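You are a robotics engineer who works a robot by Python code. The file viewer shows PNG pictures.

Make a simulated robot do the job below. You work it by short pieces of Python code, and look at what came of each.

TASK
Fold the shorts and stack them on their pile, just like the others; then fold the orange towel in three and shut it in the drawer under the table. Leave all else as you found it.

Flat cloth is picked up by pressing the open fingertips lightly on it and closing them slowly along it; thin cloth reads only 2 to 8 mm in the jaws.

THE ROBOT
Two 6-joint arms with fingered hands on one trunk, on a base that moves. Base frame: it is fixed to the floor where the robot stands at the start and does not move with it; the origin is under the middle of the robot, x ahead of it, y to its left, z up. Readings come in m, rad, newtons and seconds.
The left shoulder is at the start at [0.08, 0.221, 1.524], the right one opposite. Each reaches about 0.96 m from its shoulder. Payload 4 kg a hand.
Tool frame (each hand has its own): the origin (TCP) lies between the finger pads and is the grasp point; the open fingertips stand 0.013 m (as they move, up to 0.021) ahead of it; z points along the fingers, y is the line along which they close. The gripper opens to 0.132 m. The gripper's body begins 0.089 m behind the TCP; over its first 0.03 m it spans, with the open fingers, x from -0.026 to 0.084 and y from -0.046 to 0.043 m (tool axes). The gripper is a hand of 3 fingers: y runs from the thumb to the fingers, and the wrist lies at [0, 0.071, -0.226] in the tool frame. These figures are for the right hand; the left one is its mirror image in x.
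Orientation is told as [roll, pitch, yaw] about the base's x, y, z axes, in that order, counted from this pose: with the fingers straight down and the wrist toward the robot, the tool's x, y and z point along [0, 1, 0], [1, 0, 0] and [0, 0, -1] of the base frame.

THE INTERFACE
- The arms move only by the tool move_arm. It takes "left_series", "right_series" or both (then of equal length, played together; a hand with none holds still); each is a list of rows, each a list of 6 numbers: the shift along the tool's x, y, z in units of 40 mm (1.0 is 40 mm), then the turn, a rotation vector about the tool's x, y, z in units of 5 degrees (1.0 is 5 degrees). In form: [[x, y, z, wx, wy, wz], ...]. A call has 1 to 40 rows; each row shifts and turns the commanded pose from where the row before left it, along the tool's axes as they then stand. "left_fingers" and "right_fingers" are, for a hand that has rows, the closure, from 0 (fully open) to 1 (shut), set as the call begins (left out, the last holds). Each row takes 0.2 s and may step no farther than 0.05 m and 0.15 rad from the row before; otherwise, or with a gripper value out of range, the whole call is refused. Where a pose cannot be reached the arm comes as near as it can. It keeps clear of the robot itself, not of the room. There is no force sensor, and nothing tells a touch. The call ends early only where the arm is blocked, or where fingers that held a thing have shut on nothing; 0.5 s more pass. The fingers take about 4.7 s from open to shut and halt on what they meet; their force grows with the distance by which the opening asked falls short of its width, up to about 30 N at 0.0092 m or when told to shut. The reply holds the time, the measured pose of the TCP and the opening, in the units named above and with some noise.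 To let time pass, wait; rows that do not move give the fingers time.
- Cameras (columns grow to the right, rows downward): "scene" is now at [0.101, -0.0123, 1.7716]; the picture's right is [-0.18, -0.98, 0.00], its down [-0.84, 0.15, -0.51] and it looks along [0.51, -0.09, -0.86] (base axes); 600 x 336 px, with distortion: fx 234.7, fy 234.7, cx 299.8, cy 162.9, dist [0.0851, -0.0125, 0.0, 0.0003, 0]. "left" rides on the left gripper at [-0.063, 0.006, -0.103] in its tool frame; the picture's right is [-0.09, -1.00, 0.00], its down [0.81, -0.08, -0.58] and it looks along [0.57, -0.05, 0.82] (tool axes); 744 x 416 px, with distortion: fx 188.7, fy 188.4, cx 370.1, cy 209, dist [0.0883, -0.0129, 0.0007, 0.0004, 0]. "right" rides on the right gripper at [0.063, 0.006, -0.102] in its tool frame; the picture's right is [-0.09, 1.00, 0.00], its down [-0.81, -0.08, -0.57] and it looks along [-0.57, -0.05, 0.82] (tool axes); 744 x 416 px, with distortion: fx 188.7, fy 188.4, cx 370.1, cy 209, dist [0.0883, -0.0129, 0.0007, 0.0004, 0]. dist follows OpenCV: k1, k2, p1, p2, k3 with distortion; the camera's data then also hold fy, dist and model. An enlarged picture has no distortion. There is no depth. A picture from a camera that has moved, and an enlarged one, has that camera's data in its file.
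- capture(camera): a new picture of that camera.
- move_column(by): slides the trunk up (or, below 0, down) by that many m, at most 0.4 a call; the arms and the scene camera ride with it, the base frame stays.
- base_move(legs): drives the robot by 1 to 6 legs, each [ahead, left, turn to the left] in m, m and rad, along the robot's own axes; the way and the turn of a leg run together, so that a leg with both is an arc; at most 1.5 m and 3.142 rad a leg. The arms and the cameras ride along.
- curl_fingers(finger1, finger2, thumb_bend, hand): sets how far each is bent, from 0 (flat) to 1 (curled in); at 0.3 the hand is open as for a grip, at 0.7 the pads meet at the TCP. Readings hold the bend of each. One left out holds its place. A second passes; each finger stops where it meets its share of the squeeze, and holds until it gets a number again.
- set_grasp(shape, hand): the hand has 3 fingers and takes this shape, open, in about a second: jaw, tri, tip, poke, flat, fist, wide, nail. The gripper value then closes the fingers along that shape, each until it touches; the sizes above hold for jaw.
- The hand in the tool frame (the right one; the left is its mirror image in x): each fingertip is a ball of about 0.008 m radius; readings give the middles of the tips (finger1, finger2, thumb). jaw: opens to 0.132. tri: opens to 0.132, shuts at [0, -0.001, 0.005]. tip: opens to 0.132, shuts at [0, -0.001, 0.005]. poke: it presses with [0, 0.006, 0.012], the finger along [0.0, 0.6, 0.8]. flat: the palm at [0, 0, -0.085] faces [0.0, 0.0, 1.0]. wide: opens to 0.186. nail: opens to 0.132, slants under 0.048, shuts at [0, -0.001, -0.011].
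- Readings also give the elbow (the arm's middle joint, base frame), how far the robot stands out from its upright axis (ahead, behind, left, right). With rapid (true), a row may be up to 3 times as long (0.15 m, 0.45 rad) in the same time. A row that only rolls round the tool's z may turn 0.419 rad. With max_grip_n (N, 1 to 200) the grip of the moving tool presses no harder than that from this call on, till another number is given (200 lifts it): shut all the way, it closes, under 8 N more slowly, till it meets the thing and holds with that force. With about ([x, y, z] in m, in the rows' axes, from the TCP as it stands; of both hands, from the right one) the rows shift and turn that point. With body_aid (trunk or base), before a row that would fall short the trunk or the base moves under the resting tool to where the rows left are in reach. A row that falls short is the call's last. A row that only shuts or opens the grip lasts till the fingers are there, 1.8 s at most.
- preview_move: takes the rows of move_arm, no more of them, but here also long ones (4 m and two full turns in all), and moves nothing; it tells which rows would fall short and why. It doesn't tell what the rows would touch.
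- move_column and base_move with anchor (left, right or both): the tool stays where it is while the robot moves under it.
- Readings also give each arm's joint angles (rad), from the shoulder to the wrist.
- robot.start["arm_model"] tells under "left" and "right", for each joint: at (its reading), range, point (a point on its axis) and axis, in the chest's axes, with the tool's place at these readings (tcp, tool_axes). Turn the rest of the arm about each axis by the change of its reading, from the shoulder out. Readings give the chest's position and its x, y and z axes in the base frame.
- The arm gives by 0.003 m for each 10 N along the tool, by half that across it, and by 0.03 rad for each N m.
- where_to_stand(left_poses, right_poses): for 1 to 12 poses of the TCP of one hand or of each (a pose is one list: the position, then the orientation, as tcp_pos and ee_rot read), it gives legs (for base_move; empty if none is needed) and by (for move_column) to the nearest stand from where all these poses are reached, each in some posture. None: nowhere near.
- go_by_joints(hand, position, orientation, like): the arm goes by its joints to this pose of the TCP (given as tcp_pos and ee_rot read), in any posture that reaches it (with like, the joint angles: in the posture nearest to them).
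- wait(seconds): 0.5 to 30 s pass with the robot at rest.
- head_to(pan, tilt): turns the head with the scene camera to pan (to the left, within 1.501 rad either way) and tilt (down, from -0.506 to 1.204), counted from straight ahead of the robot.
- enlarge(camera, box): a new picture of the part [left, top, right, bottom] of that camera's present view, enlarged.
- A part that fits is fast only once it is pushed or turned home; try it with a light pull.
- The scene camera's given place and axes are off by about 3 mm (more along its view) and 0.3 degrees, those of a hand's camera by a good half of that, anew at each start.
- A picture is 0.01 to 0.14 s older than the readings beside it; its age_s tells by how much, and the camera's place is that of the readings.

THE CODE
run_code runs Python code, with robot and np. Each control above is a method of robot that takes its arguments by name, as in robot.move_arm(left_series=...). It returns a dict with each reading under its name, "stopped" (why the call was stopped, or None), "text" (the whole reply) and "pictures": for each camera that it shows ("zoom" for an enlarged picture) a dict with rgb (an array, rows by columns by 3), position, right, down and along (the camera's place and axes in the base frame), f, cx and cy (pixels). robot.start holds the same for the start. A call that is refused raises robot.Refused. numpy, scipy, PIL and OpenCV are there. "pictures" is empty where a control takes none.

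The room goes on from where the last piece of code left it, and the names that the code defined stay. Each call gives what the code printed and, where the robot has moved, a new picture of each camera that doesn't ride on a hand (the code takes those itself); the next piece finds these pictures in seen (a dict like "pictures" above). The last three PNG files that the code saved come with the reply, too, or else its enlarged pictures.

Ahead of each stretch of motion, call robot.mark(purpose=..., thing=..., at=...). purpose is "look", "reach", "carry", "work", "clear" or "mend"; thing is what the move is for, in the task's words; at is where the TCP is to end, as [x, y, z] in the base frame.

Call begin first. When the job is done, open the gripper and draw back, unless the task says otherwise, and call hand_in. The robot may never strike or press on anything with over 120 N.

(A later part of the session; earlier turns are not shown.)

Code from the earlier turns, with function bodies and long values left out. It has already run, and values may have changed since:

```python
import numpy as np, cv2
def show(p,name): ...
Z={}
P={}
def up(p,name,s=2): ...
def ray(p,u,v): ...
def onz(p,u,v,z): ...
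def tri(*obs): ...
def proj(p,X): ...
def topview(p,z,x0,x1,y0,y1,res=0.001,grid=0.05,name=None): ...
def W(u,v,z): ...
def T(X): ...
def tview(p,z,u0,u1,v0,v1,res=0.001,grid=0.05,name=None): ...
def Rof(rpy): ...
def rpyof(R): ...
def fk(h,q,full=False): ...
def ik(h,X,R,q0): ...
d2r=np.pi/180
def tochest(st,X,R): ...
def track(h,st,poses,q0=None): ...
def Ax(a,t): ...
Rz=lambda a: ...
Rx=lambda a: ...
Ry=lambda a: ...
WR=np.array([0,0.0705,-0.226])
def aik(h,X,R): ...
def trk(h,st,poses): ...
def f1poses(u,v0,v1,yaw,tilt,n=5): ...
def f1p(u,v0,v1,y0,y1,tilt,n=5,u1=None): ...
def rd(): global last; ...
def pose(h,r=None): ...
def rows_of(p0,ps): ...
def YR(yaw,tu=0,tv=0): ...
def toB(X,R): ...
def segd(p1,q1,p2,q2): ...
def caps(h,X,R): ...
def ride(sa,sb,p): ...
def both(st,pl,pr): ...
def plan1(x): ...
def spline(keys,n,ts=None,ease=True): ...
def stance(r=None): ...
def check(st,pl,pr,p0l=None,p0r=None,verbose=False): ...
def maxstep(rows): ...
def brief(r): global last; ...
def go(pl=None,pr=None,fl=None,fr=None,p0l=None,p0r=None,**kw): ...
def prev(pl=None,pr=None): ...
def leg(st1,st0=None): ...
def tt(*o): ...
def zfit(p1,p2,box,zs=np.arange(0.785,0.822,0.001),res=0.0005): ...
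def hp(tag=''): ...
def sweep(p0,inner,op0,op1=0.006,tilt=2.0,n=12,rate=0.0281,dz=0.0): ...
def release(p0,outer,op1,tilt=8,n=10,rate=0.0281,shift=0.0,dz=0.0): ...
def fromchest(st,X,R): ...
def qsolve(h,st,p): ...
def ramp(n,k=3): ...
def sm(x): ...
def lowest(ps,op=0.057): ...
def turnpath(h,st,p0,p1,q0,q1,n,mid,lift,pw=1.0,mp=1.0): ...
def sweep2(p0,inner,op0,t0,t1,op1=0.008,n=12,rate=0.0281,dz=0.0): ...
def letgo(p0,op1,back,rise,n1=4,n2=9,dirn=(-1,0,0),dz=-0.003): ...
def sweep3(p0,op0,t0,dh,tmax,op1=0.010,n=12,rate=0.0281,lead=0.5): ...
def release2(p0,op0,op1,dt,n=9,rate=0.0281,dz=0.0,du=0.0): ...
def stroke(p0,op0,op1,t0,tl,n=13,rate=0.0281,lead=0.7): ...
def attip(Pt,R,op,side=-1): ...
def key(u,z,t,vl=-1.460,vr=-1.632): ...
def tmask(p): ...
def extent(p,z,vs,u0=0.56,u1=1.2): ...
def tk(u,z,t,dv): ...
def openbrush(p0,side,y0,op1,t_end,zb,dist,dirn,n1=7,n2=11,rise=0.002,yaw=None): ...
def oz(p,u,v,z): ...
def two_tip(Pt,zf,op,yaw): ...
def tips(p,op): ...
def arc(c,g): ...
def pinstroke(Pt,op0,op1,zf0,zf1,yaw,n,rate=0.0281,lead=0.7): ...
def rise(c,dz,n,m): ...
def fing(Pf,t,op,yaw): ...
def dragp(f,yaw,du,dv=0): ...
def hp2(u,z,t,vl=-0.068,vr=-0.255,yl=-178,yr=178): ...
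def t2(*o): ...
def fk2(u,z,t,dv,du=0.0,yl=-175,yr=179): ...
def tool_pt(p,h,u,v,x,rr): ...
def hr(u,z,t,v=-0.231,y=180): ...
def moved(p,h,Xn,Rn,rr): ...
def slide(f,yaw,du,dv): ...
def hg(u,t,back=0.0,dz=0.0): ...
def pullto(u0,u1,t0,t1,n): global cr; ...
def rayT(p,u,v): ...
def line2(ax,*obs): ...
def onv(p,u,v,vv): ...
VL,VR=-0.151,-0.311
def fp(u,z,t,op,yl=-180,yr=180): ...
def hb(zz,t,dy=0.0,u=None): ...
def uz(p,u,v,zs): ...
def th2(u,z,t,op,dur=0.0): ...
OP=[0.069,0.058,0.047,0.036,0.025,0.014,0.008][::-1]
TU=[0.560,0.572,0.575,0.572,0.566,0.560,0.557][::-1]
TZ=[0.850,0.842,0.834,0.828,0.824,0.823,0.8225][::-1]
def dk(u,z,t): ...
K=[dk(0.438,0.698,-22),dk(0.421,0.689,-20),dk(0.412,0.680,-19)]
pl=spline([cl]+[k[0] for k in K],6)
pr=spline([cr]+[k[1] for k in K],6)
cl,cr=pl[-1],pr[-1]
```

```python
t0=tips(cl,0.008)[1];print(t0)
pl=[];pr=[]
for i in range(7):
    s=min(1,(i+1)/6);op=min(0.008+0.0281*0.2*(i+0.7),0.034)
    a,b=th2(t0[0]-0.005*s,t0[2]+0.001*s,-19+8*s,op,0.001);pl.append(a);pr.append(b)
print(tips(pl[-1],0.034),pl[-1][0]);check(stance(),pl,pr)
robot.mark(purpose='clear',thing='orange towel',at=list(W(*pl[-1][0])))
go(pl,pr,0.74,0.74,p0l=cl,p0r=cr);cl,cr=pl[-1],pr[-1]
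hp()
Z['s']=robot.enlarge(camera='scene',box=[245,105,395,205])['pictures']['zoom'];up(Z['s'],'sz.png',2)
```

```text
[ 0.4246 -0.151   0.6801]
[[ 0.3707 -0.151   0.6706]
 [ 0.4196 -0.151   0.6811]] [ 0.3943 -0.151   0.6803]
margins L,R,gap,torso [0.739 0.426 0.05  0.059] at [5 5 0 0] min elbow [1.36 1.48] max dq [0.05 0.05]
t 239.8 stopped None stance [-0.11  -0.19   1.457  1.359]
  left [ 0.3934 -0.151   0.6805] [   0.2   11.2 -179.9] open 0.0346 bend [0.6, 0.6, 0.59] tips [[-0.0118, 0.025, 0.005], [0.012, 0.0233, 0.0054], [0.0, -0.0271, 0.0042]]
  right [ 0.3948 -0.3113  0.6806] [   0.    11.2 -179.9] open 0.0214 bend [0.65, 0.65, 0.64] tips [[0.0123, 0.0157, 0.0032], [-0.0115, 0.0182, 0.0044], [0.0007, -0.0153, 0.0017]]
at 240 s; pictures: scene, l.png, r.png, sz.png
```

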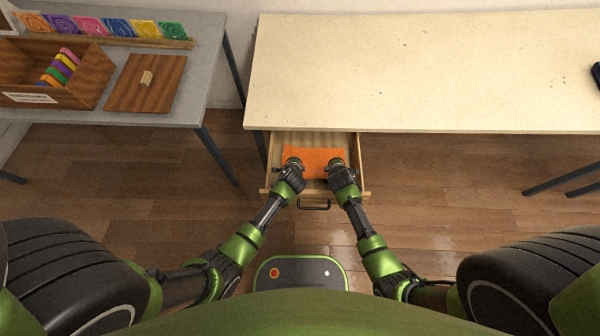

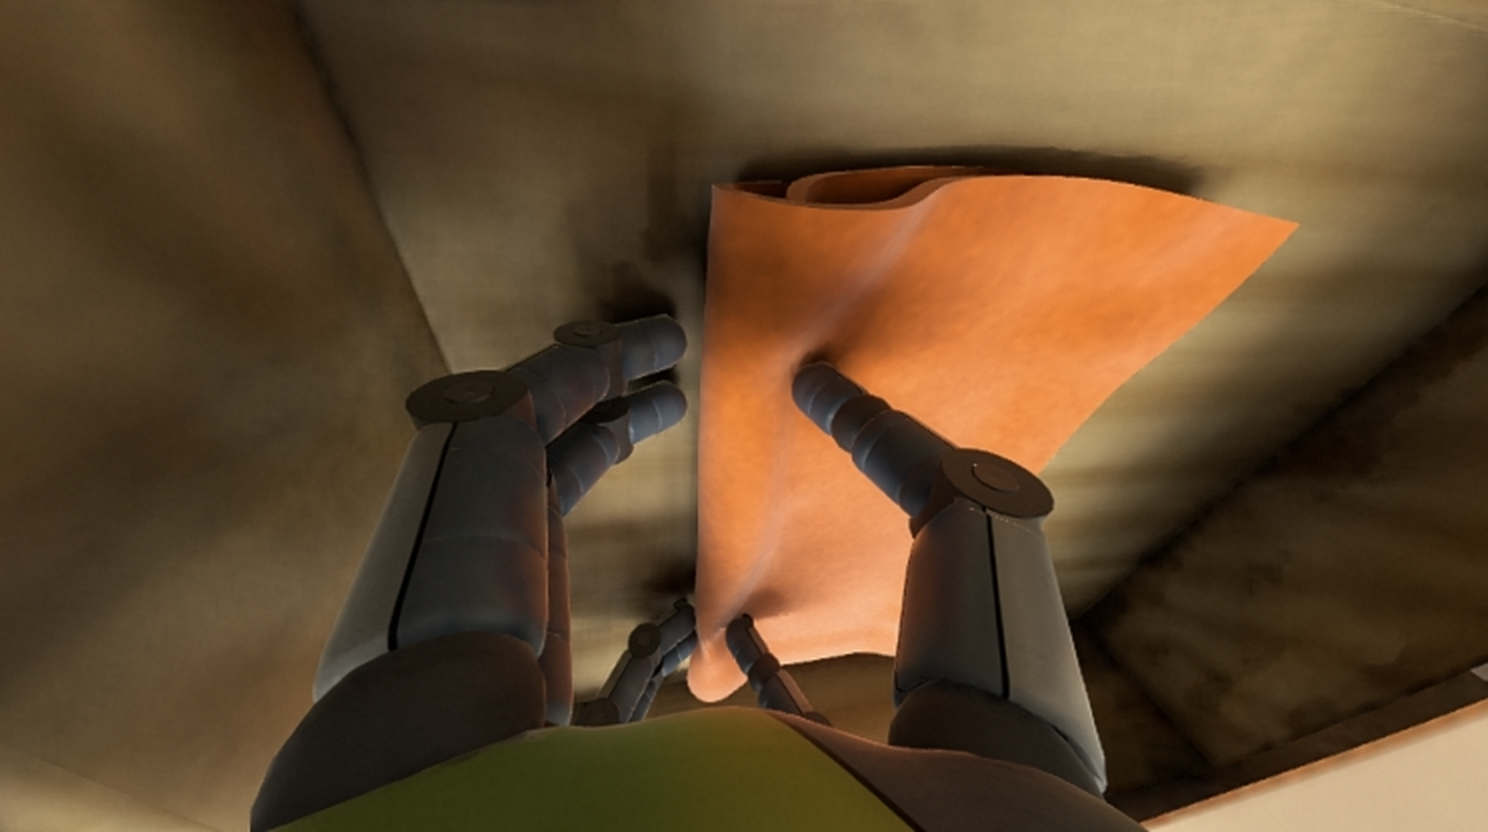

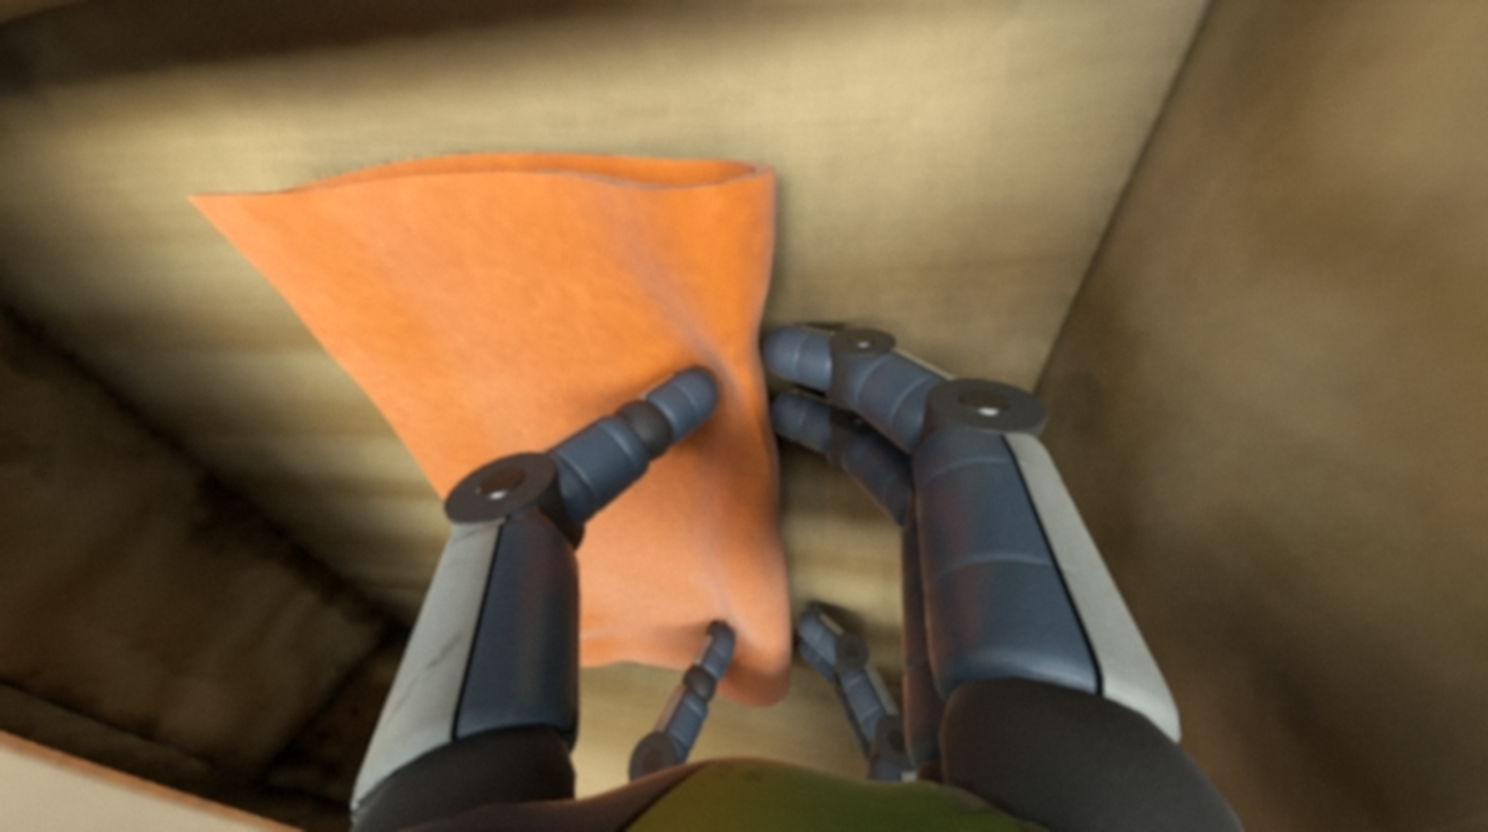

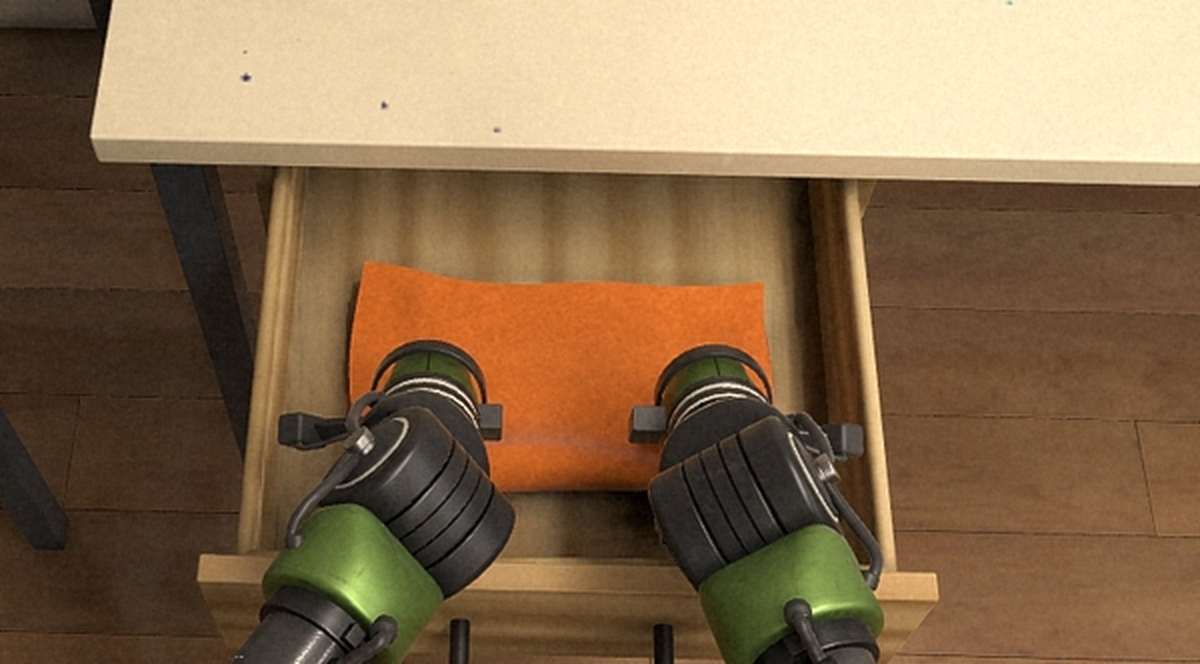

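```python
r=brief(robot.wait(seconds=0.5))
hp();L_,R_=P['left'],P['right'];P5=dict(P)
Z['l']=robot.enlarge(camera='left',box=[340,55,500,140])['pictures']['zoom'];up(Z['l'],'lz.png',2)
Z['r']=robot.enlarge(camera='right',box=[250,50,410,135])['pictures']['zoom'];up(Z['r'],'rz.png',2)
print('N left',t2((L_,1298,224),(Z['s'],365,262)),'N right',t2((R_,189,197),(Z['s'],764,283)))
print('A left',oz(L_,712,186,0.662),'A right',oz(R_,775,175,0.662),'B shadow left',oz(L_,1200,185,0.654))
print('far edge',[oz(Z['s'],x,y,0.676) for x,y in [(365,262),(470,282),(560,283),(600,281),(690,286),(764,283)]],'near',oz(Z['s'],560,492,0.662))
```

```text
t 240.3 stopped None stance [-0.11  -0.19   1.457  1.359]
  left [ 0.3935 -0.151   0.6805] [   0.2   11.3 -179.9] open 0.0346 bend [0.6, 0.6, 0.59] tips [[-0.0118, 0.025, 0.005], [0.012, 0.0233, 0.0054], [0.0, -0.0271, 0.0042]]
  right [ 0.3948 -0.3113  0.6806] [   0.    11.2 -179.9] open 0.0203 bend [0.65, 0.64, 0.64] tips [[0.012, 0.017, 0.0049], [-0.0126, 0.019, 0.0042], [0.0, -0.0171, 0.0037]]
N left (array([ 0.5375, -0.0996,  0.6892]), [0.0021, 0.0021]) N right (array([ 0.5253, -0.3706,  0.6925]), [0.0009, 0.0009])
A left [ 0.3856 -0.0986  0.662 ] A right [ 0.384  -0.3656  0.662 ] B shadow left [ 0.5504 -0.0912  0.654 ]
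far edge [array([ 0.545 , -0.1004,  0.676 ]), array([ 0.5309, -0.1733,  0.676 ]), array([ 0.5318, -0.2351,  0.676 ]), array([ 0.5341, -0.2625,  0.676 ]), array([ 0.5318, -0.3241,  0.676 ]), array([ 0.5355, -0.3749,  0.676 ])] near [ 0.3824 -0.2359  0.662 ]
at 240 s; pictures: scene, r.png, lz.png, rz.png
```

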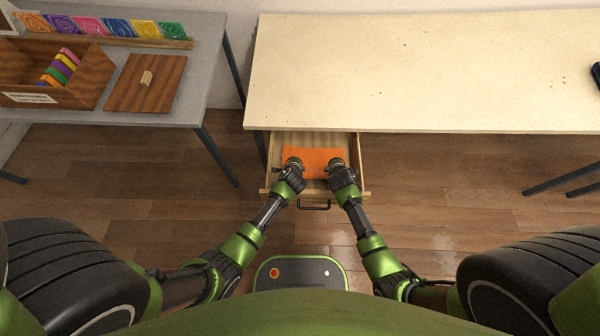

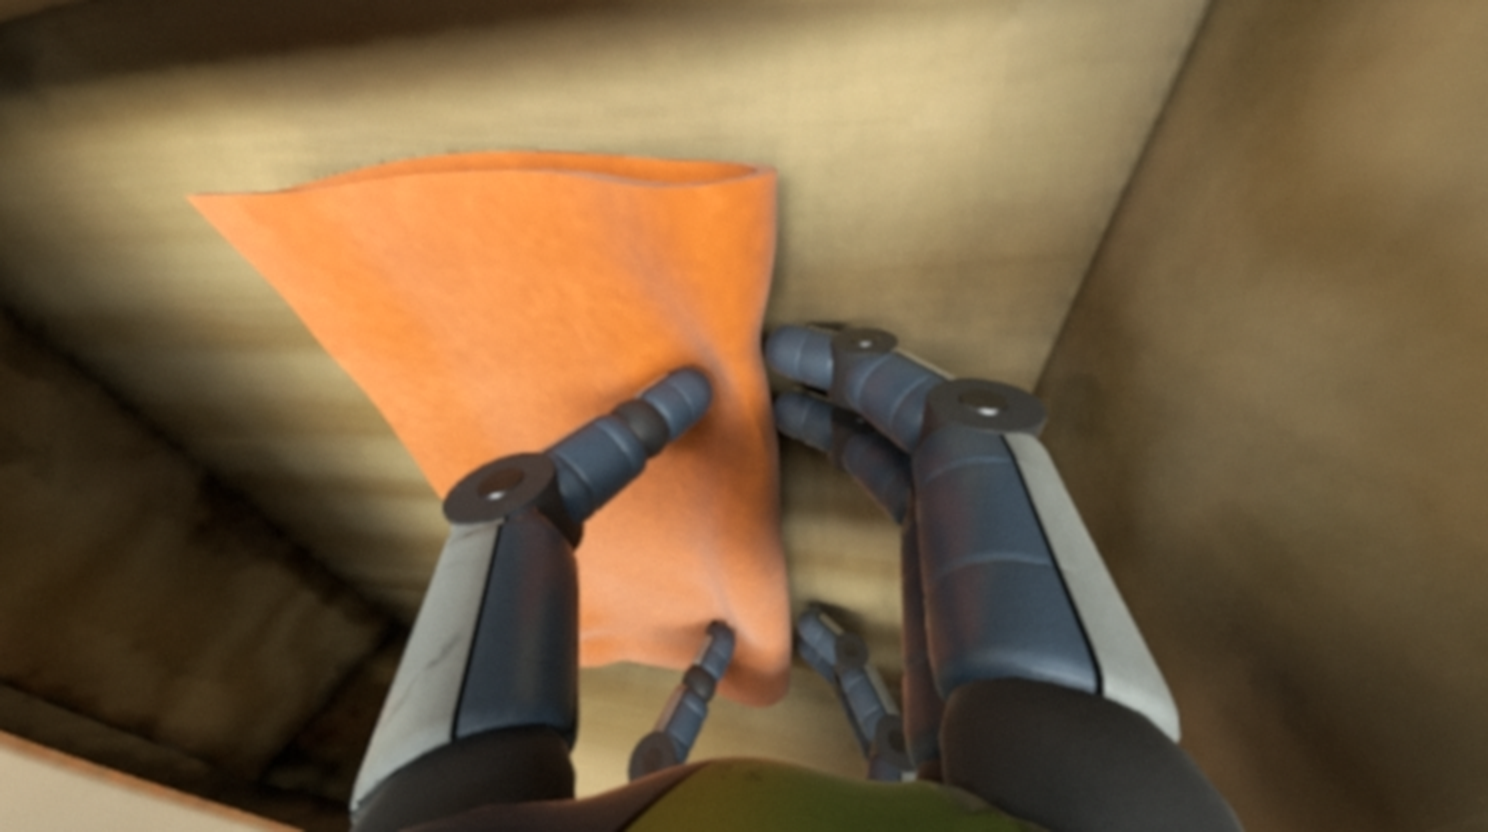

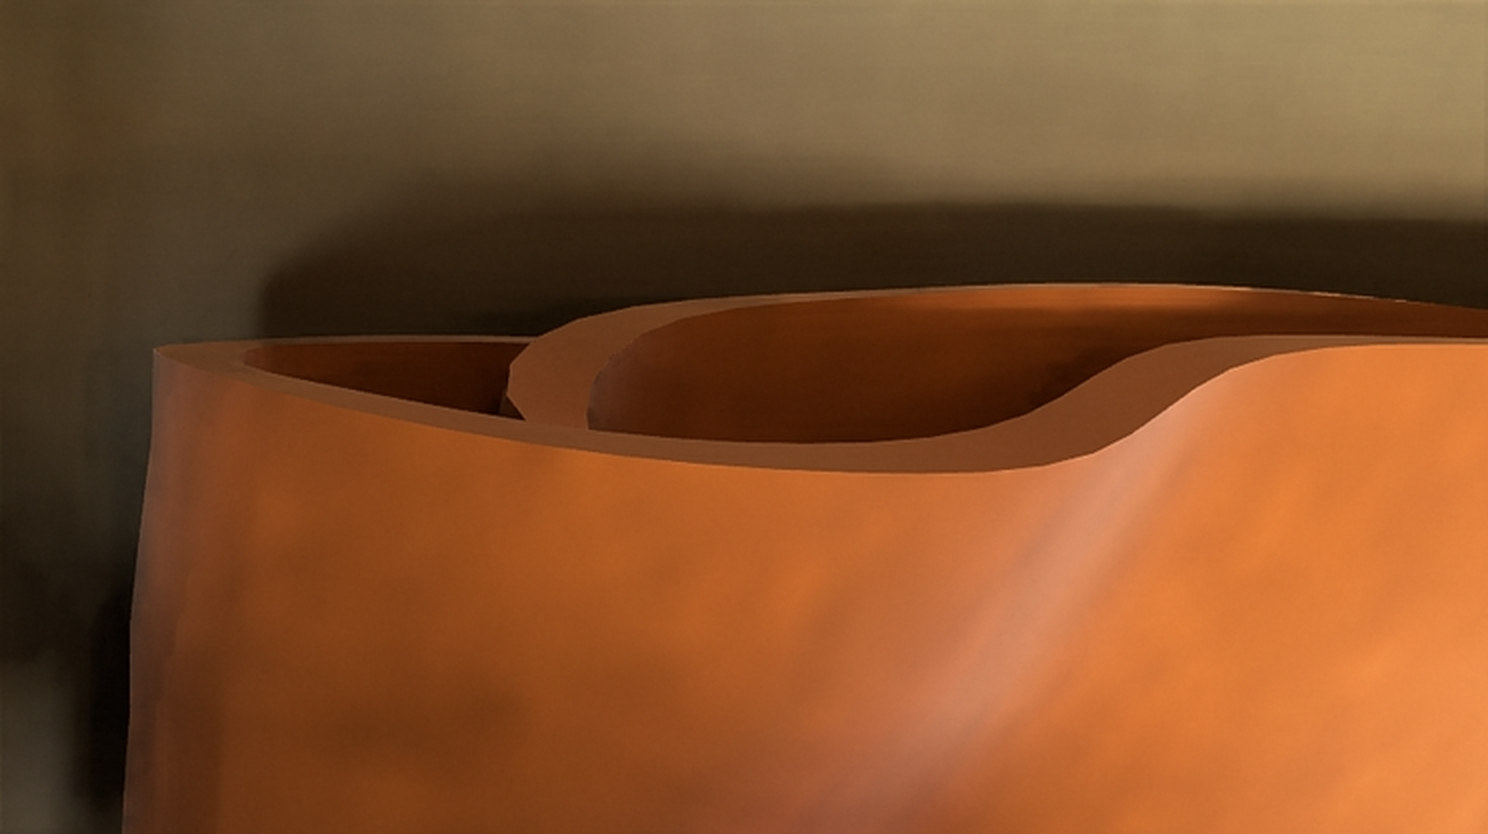

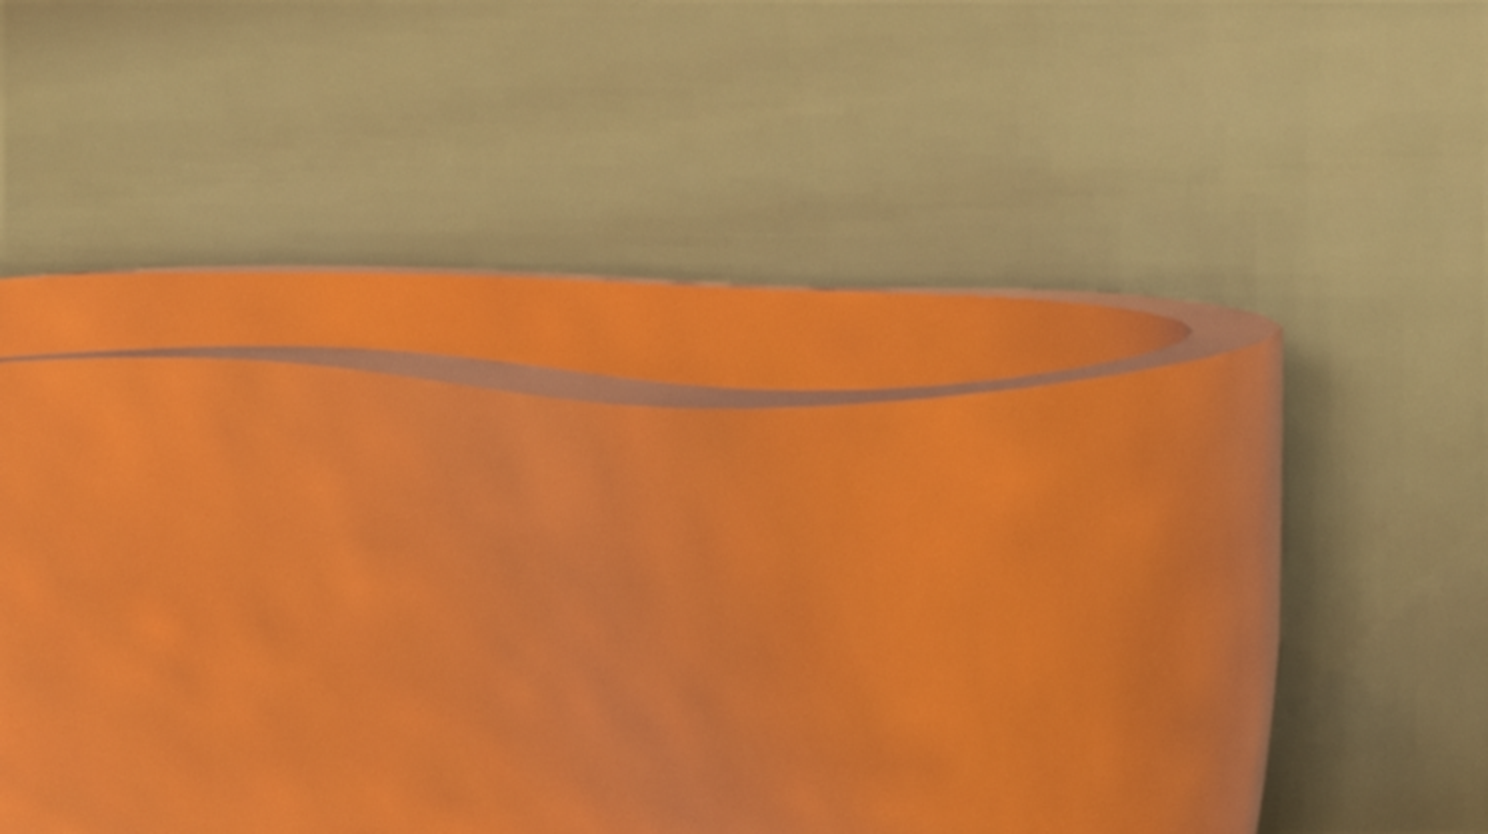

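```python
Rr=lambda t:YR(180)@Rx(-t*d2r)
pl=spline([cl,(cl[0]+[-0.004,0,0.025],Rr(-11)),(np.array([0.385,-0.138,0.77]),Rr(-14)),(np.array([0.375,-0.105,0.86]),Rr(-18))],10)
pr=spline([cr,(cr[0]+[-0.007,0,0.012],Rr(-10)),(np.array([0.383,-0.315,0.75]),Rr(-12)),(np.array([0.355,-0.325,0.815]),Rr(-19))],10)
check(stance(),pl,pr);print(np.array([p[0][[0,2]] for p in pr]).T)
robot.mark(purpose='clear',thing='orange towel',at=list(W(*pr[-1][0])))
go(pl,pr,0.72,0.72,p0l=cl,p0r=cr,max_grip_n=200);cl,cr=pl[-1],pr[-1]
hp()
Z['s']=robot.enlarge(camera='scene',box=[245,105,395,205])['pictures']['zoom'];up(Z['s'],'sz.png',2)
```

```text
margins L,R,gap,torso [0.395 0.318 0.05  0.053] at [9 4 0 6] min elbow [1.44 1.55] max dq [0.09 0.08]
[[0.3917 0.3876 0.3856 0.3843 0.3817 0.3772 0.3711 0.3636 0.358  0.355 ]
 [0.6851 0.6962 0.717  0.7388 0.7572 0.7737 0.789  0.8029 0.8112 0.815 ]]
t 242.8 stopped None stance [-0.111 -0.19   1.457  1.359]
  left [ 0.3745 -0.1049  0.8609] [  0.   18.1 179.8] open 0.0372 bend [0.59, 0.59, 0.59] tips [[-0.0125, 0.0273, 0.0047], [0.0122, 0.0264, 0.0051], [0.0002, -0.0268, 0.0038]]
  right [ 0.3547 -0.3253  0.8152] [   0.    18.9 -179.9] open 0.0363 bend [0.59, 0.59, 0.59] tips [[0.0123, 0.0259, 0.0051], [-0.011, 0.0266, 0.0048], [0.0005, -0.0285, 0.0037]]
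at 243 s; pictures: scene, l.png, r.png, sz.png
```

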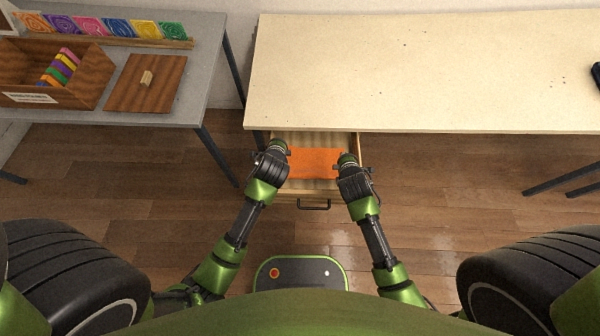

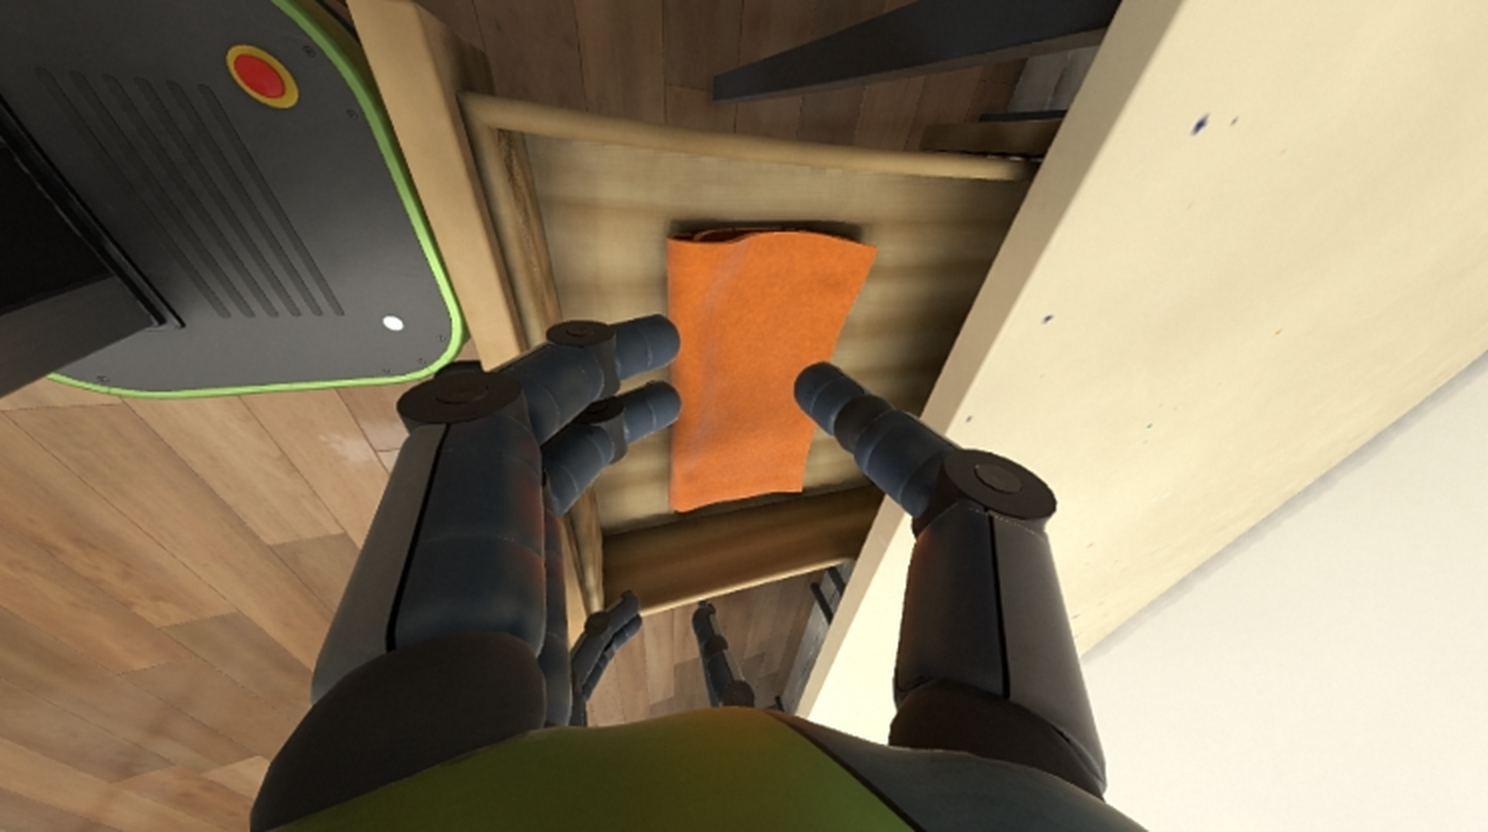

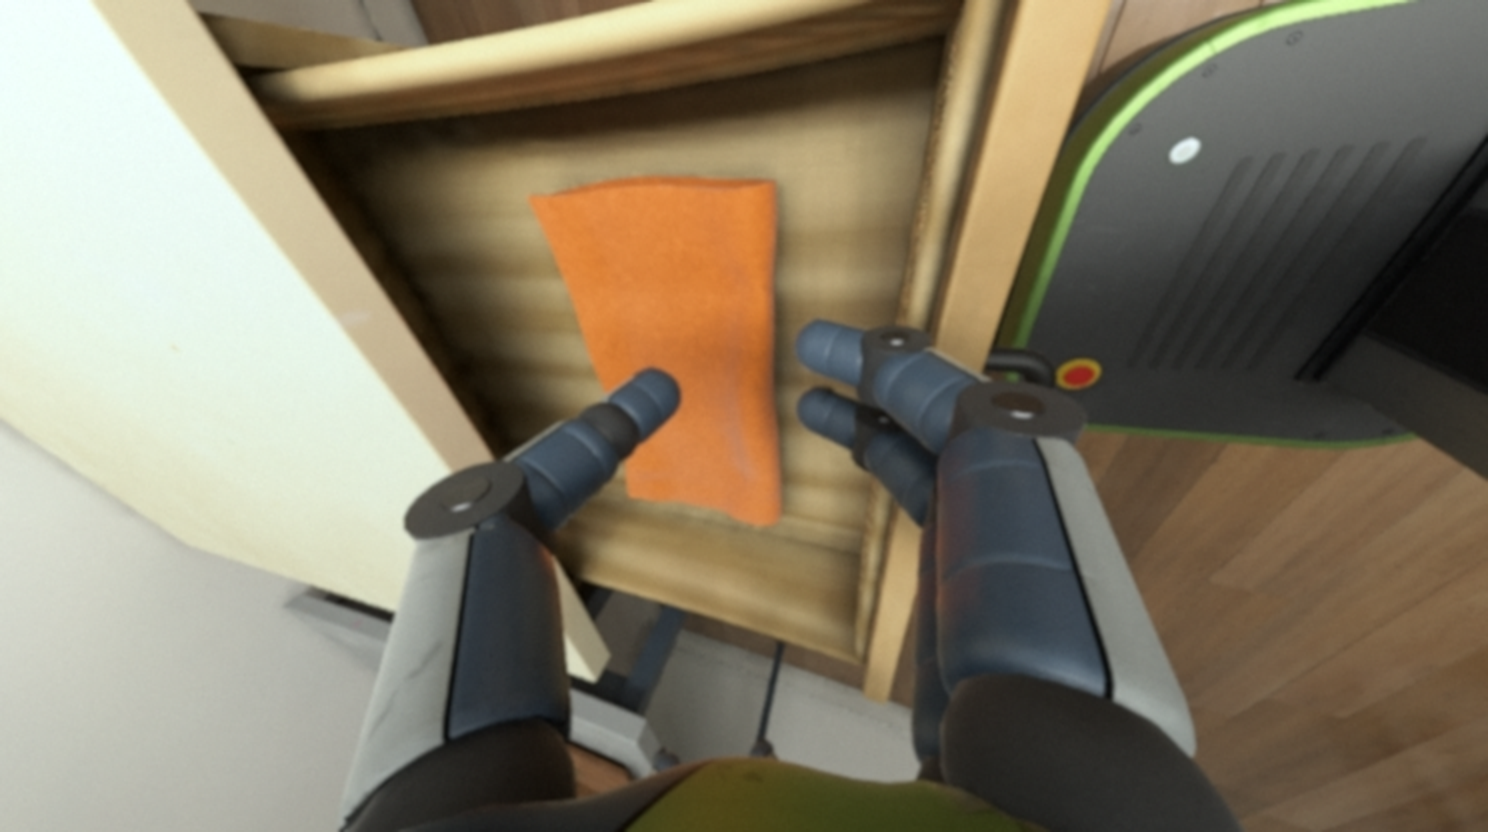

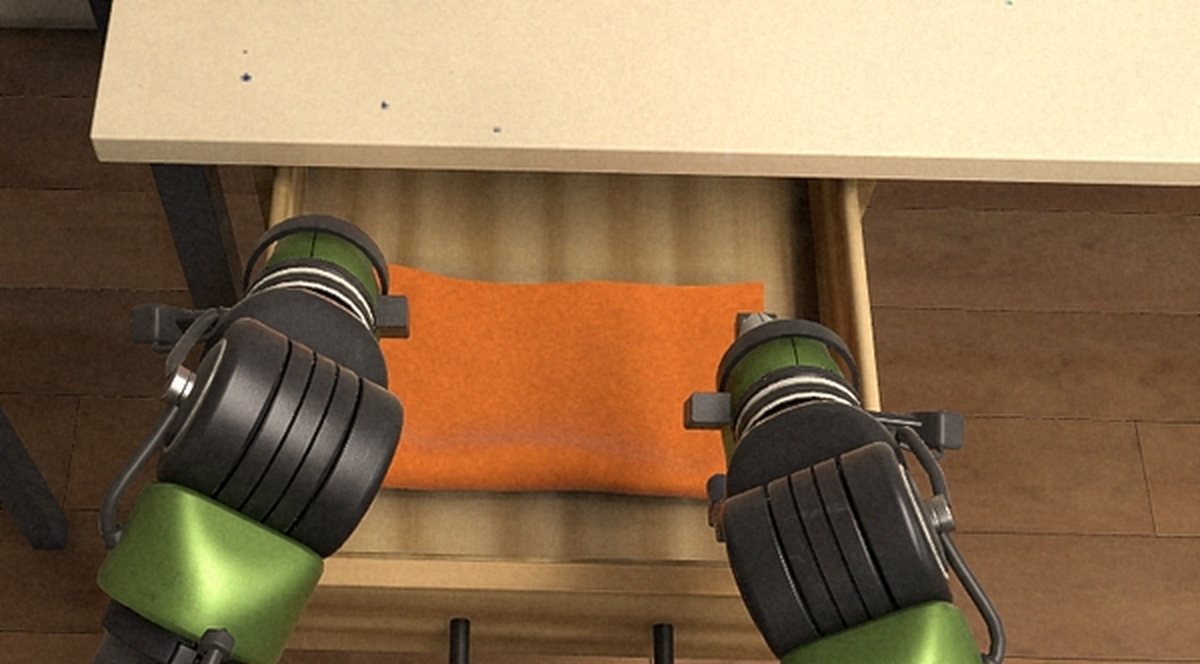

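```python
L_,R_=P['left'],P['right']
print('N left',t2((L_,876,247),(R_,629,496)),'N right',t2((L_,802,492),(R_,531,198)))
print('A left',t2((L_,668,240),(R_,780,516)),'A right',t2((L_,673,508),(R_,775,184)))
Z['l2']=robot.enlarge(camera='left',box=[325,90,450,150])['pictures']['zoom'];up(Z['l2'],'lz.png',2)
Z['r2']=robot.enlarge(camera='right',box=[295,220,410,280])['pictures']['zoom'];up(Z['r2'],'rz.png',2)
def pk(u,z,t,v=-0.335): return (np.array([u,v,z]),Rr(t))
ka=[pk(0.30,0.812,-25,-0.33),pk(0.258,0.79,-31),pk(0.250,0.74,-35),pk(0.256,0.708,-36)]
pa=spline([cr]+ka,10);check(stance(),[cl]*10,pa);prev(None,pa) if 0 else None
print(np.array([[p[0][0],z,tips(p,0.02)[1][0]+0.011] for p,z in zip(pa,lowest(pa,0.02))]).round(3).T)
pb=[pk(0.256+0.28*s,0.705,-36-14*s) for s in np.linspace(0,1,8)];check(stance(),[cl]*8,pb,verbose=True)
```

```text
N left (array([ 0.5429, -0.0974,  0.6876]), [0.0018, 0.0018]) N right (array([ 0.5359, -0.369 ,  0.6839]), [0.0001, 0.0001])
A left (array([ 0.3833, -0.0981,  0.6756]), [0.0004, 0.0004]) A right (array([ 0.3815, -0.3681,  0.6727]), [0.0024, 0.0024])
margins L,R,gap,torso [0.394 0.373 0.117 0.055] at [0 0 0 0] min elbow [2.06 1.73] max dq [0.   0.26]
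[[0.347 0.332 0.311 0.29  0.269 0.257 0.252 0.25  0.253 0.256]
 [0.796 0.795 0.793 0.79  0.78  0.766 0.743 0.715 0.696 0.685]
 [0.376 0.361 0.34  0.319 0.297 0.285 0.28  0.278 0.281 0.284]]
margins L,R,gap,torso [0.394 0.148 0.156 0.053] at [0 7 7 4] min elbow [2.06 1.  ] max dq [0.   0.16]
[[0.39 0.39 0.39 0.39 0.39 0.39 0.39 0.39]
 [0.57 0.65 0.73 0.7  0.55 0.4  0.26 0.15]
 [0.21 0.2  0.18 0.17 0.16 0.16 0.16 0.16]
 [0.06 0.06 0.06 0.06 0.05 0.06 0.06 0.06]]
at 243 s; pictures: lz.png, rz.png
```

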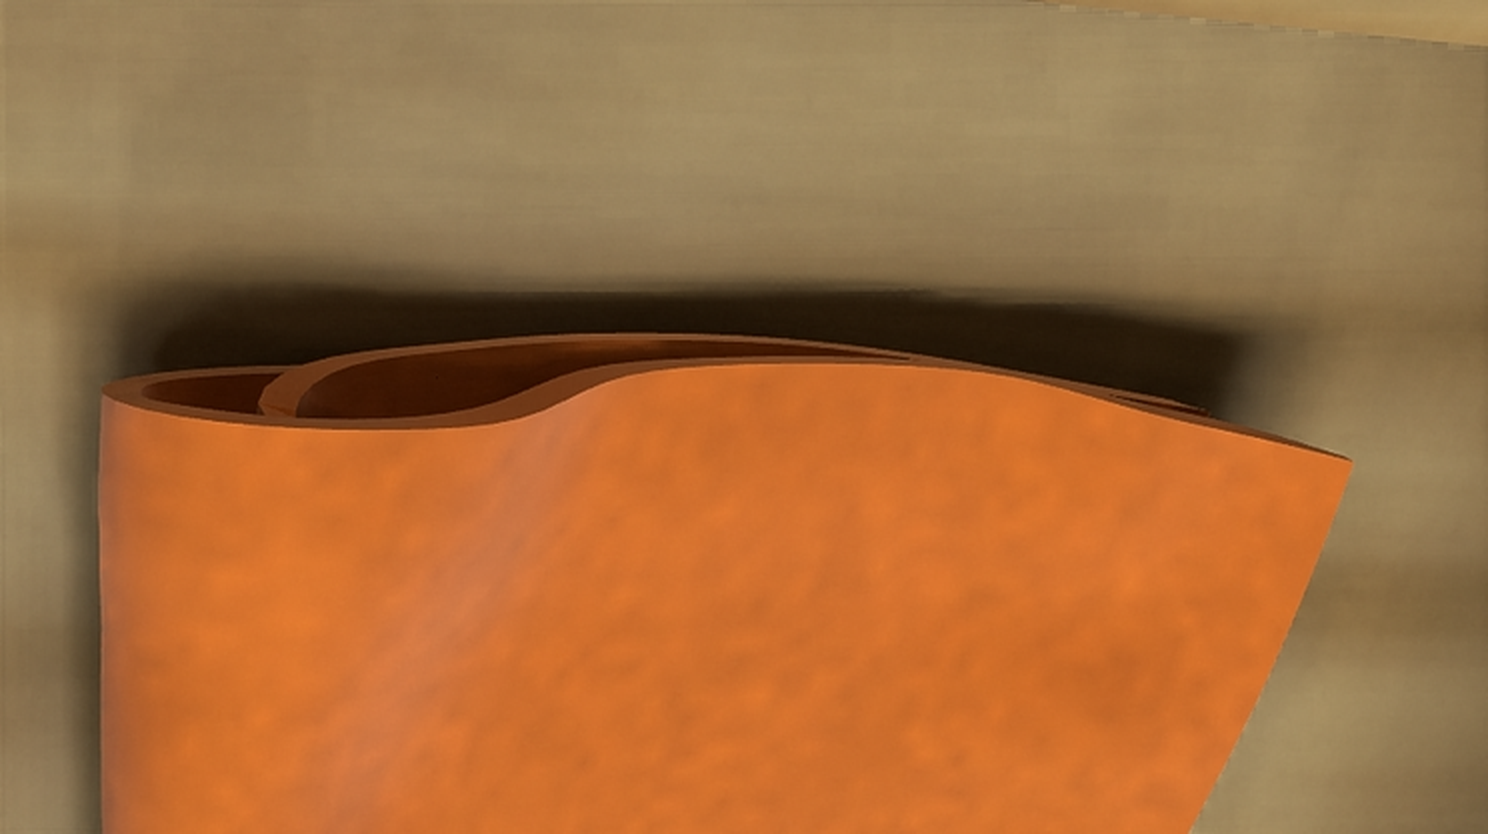

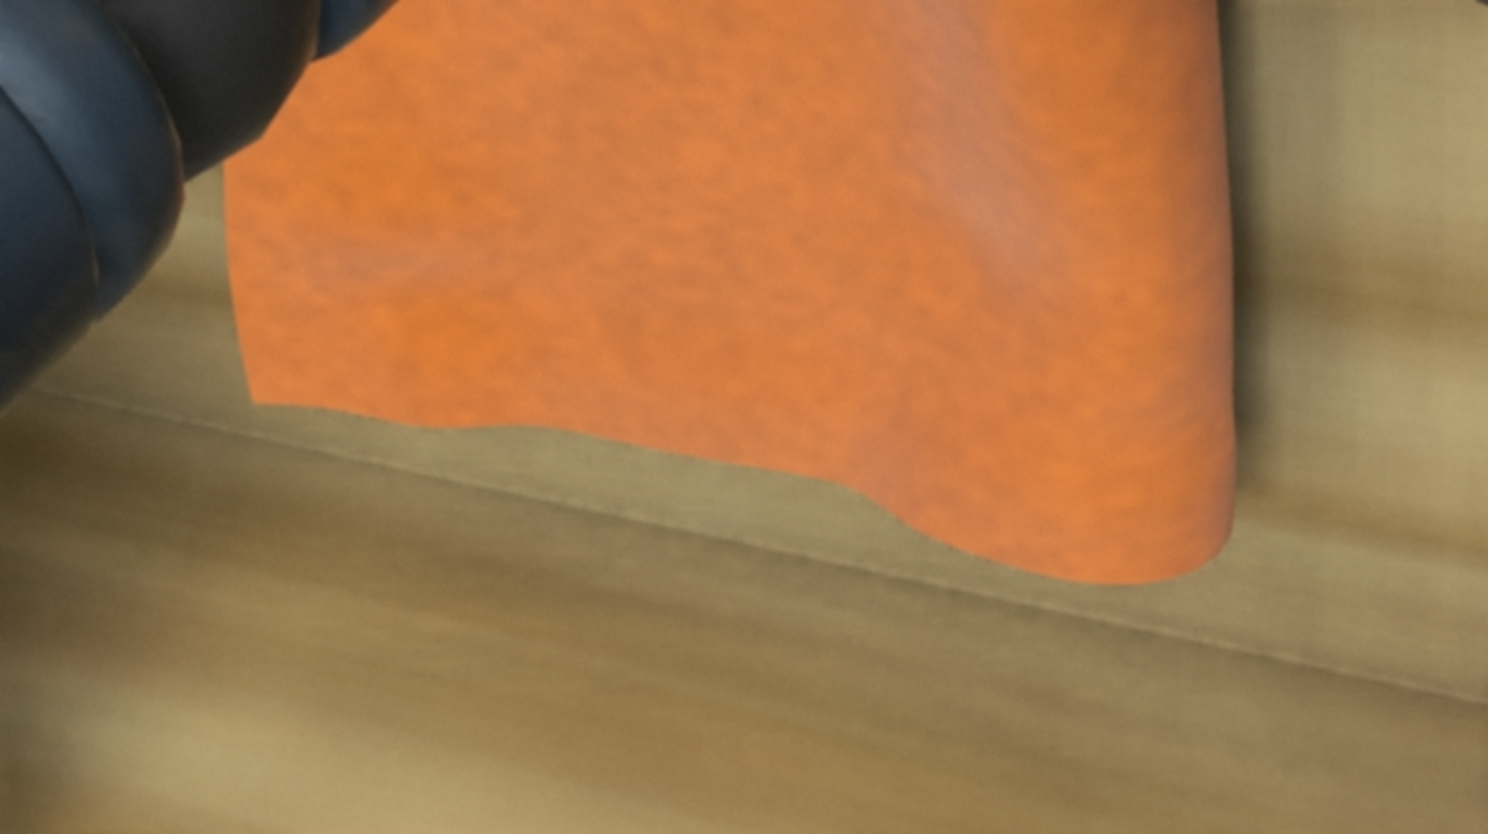

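```python
v=np.array([0.6,1.2,2,2.8,3.2,3.2,3.2,3.2,3.2,2.8,2.2,1.6,1.0,0.6,0.4,0.3]);s=np.cumsum(v)/v.sum()
pb=[pk(0.256+0.292*a,0.706,-36-7*a) for a in s]
check(stance(),[cl]*len(pb),pb);print(tips(pb[-1],0.002))
print(robot.preview_move(right_series=rows_of(cr,pa+pb))['text'][:200])
robot.mark(purpose='reach',thing='drawer',at=list(W(*pa[-1][0])))
go(None,pa,None,0.98,p0r=cr);cr=pa[-1]
robot.mark(purpose='work',thing='drawer',at=list(W(*pb[-1][0])))
go(None,pb,p0r=cr);cr=pb[-1]
hp()
Z['s']=robot.enlarge(camera='scene',box=[255,85,385,160])['pictures']['zoom'];up(Z['s'],'sz.png',2)
```

```text
margins L,R,gap,torso [0.394 0.35  0.149 0.052] at [ 0 15 15  6] min elbow [2.06 1.07] max dq [0.   0.09]
[[ 0.5448 -0.335   0.6962]
 [ 0.5573 -0.335   0.7092]]
every row is in reach
right fingertips at the last pose, as now bent (base frame): [[0.586, -0.245, 0.685], [0.582, -0.221, 0.685], [0.622, -0.226, 0.722]]
t 245.2 stopped None stance [-0.111 -0.19   1.457  1.359]
  left [ 0.3745 -0.105   0.8608] [  0.   18.1 179.8] open 0.0372 bend [0.59, 0.59, 0.59] tips [[-0.0125, 0.0273, 0.0047], [0.0122, 0.0264, 0.0051], [0.0002, -0.0268, 0.0038]]
  right [ 0.2548 -0.3351  0.7082] [ -0.2  35.9 179.8] open 0.002 bend [0.69, 0.69, 0.7] tips [[0.0121, 0.0087, 0.0048], [-0.0123, 0.0091, 0.0057], [0.0, -0.0098, 0.0037]]
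t 248.9 stopped None stance [-0.111 -0.189  1.451  1.359]
  left [ 0.3743 -0.1047  0.8609] [  0.   18.1 179.8] open 0.0372 bend [0.59, 0.59, 0.59] tips [[-0.0125, 0.0273, 0.0047], [0.0122, 0.0264, 0.0051], [0.0002, -0.0268, 0.0038]]
  right [ 0.5462 -0.3348  0.7071] [  -0.2   43.  -179.9] open 0.0025 bend [0.69, 0.69, 0.69] tips [[0.0121, 0.0087, 0.0048], [-0.0123, 0.0091, 0.0057], [-0.0003, -0.0099, 0.0039]]
at 249 s; pictures: scene, l.png, r.png, sz.png
```

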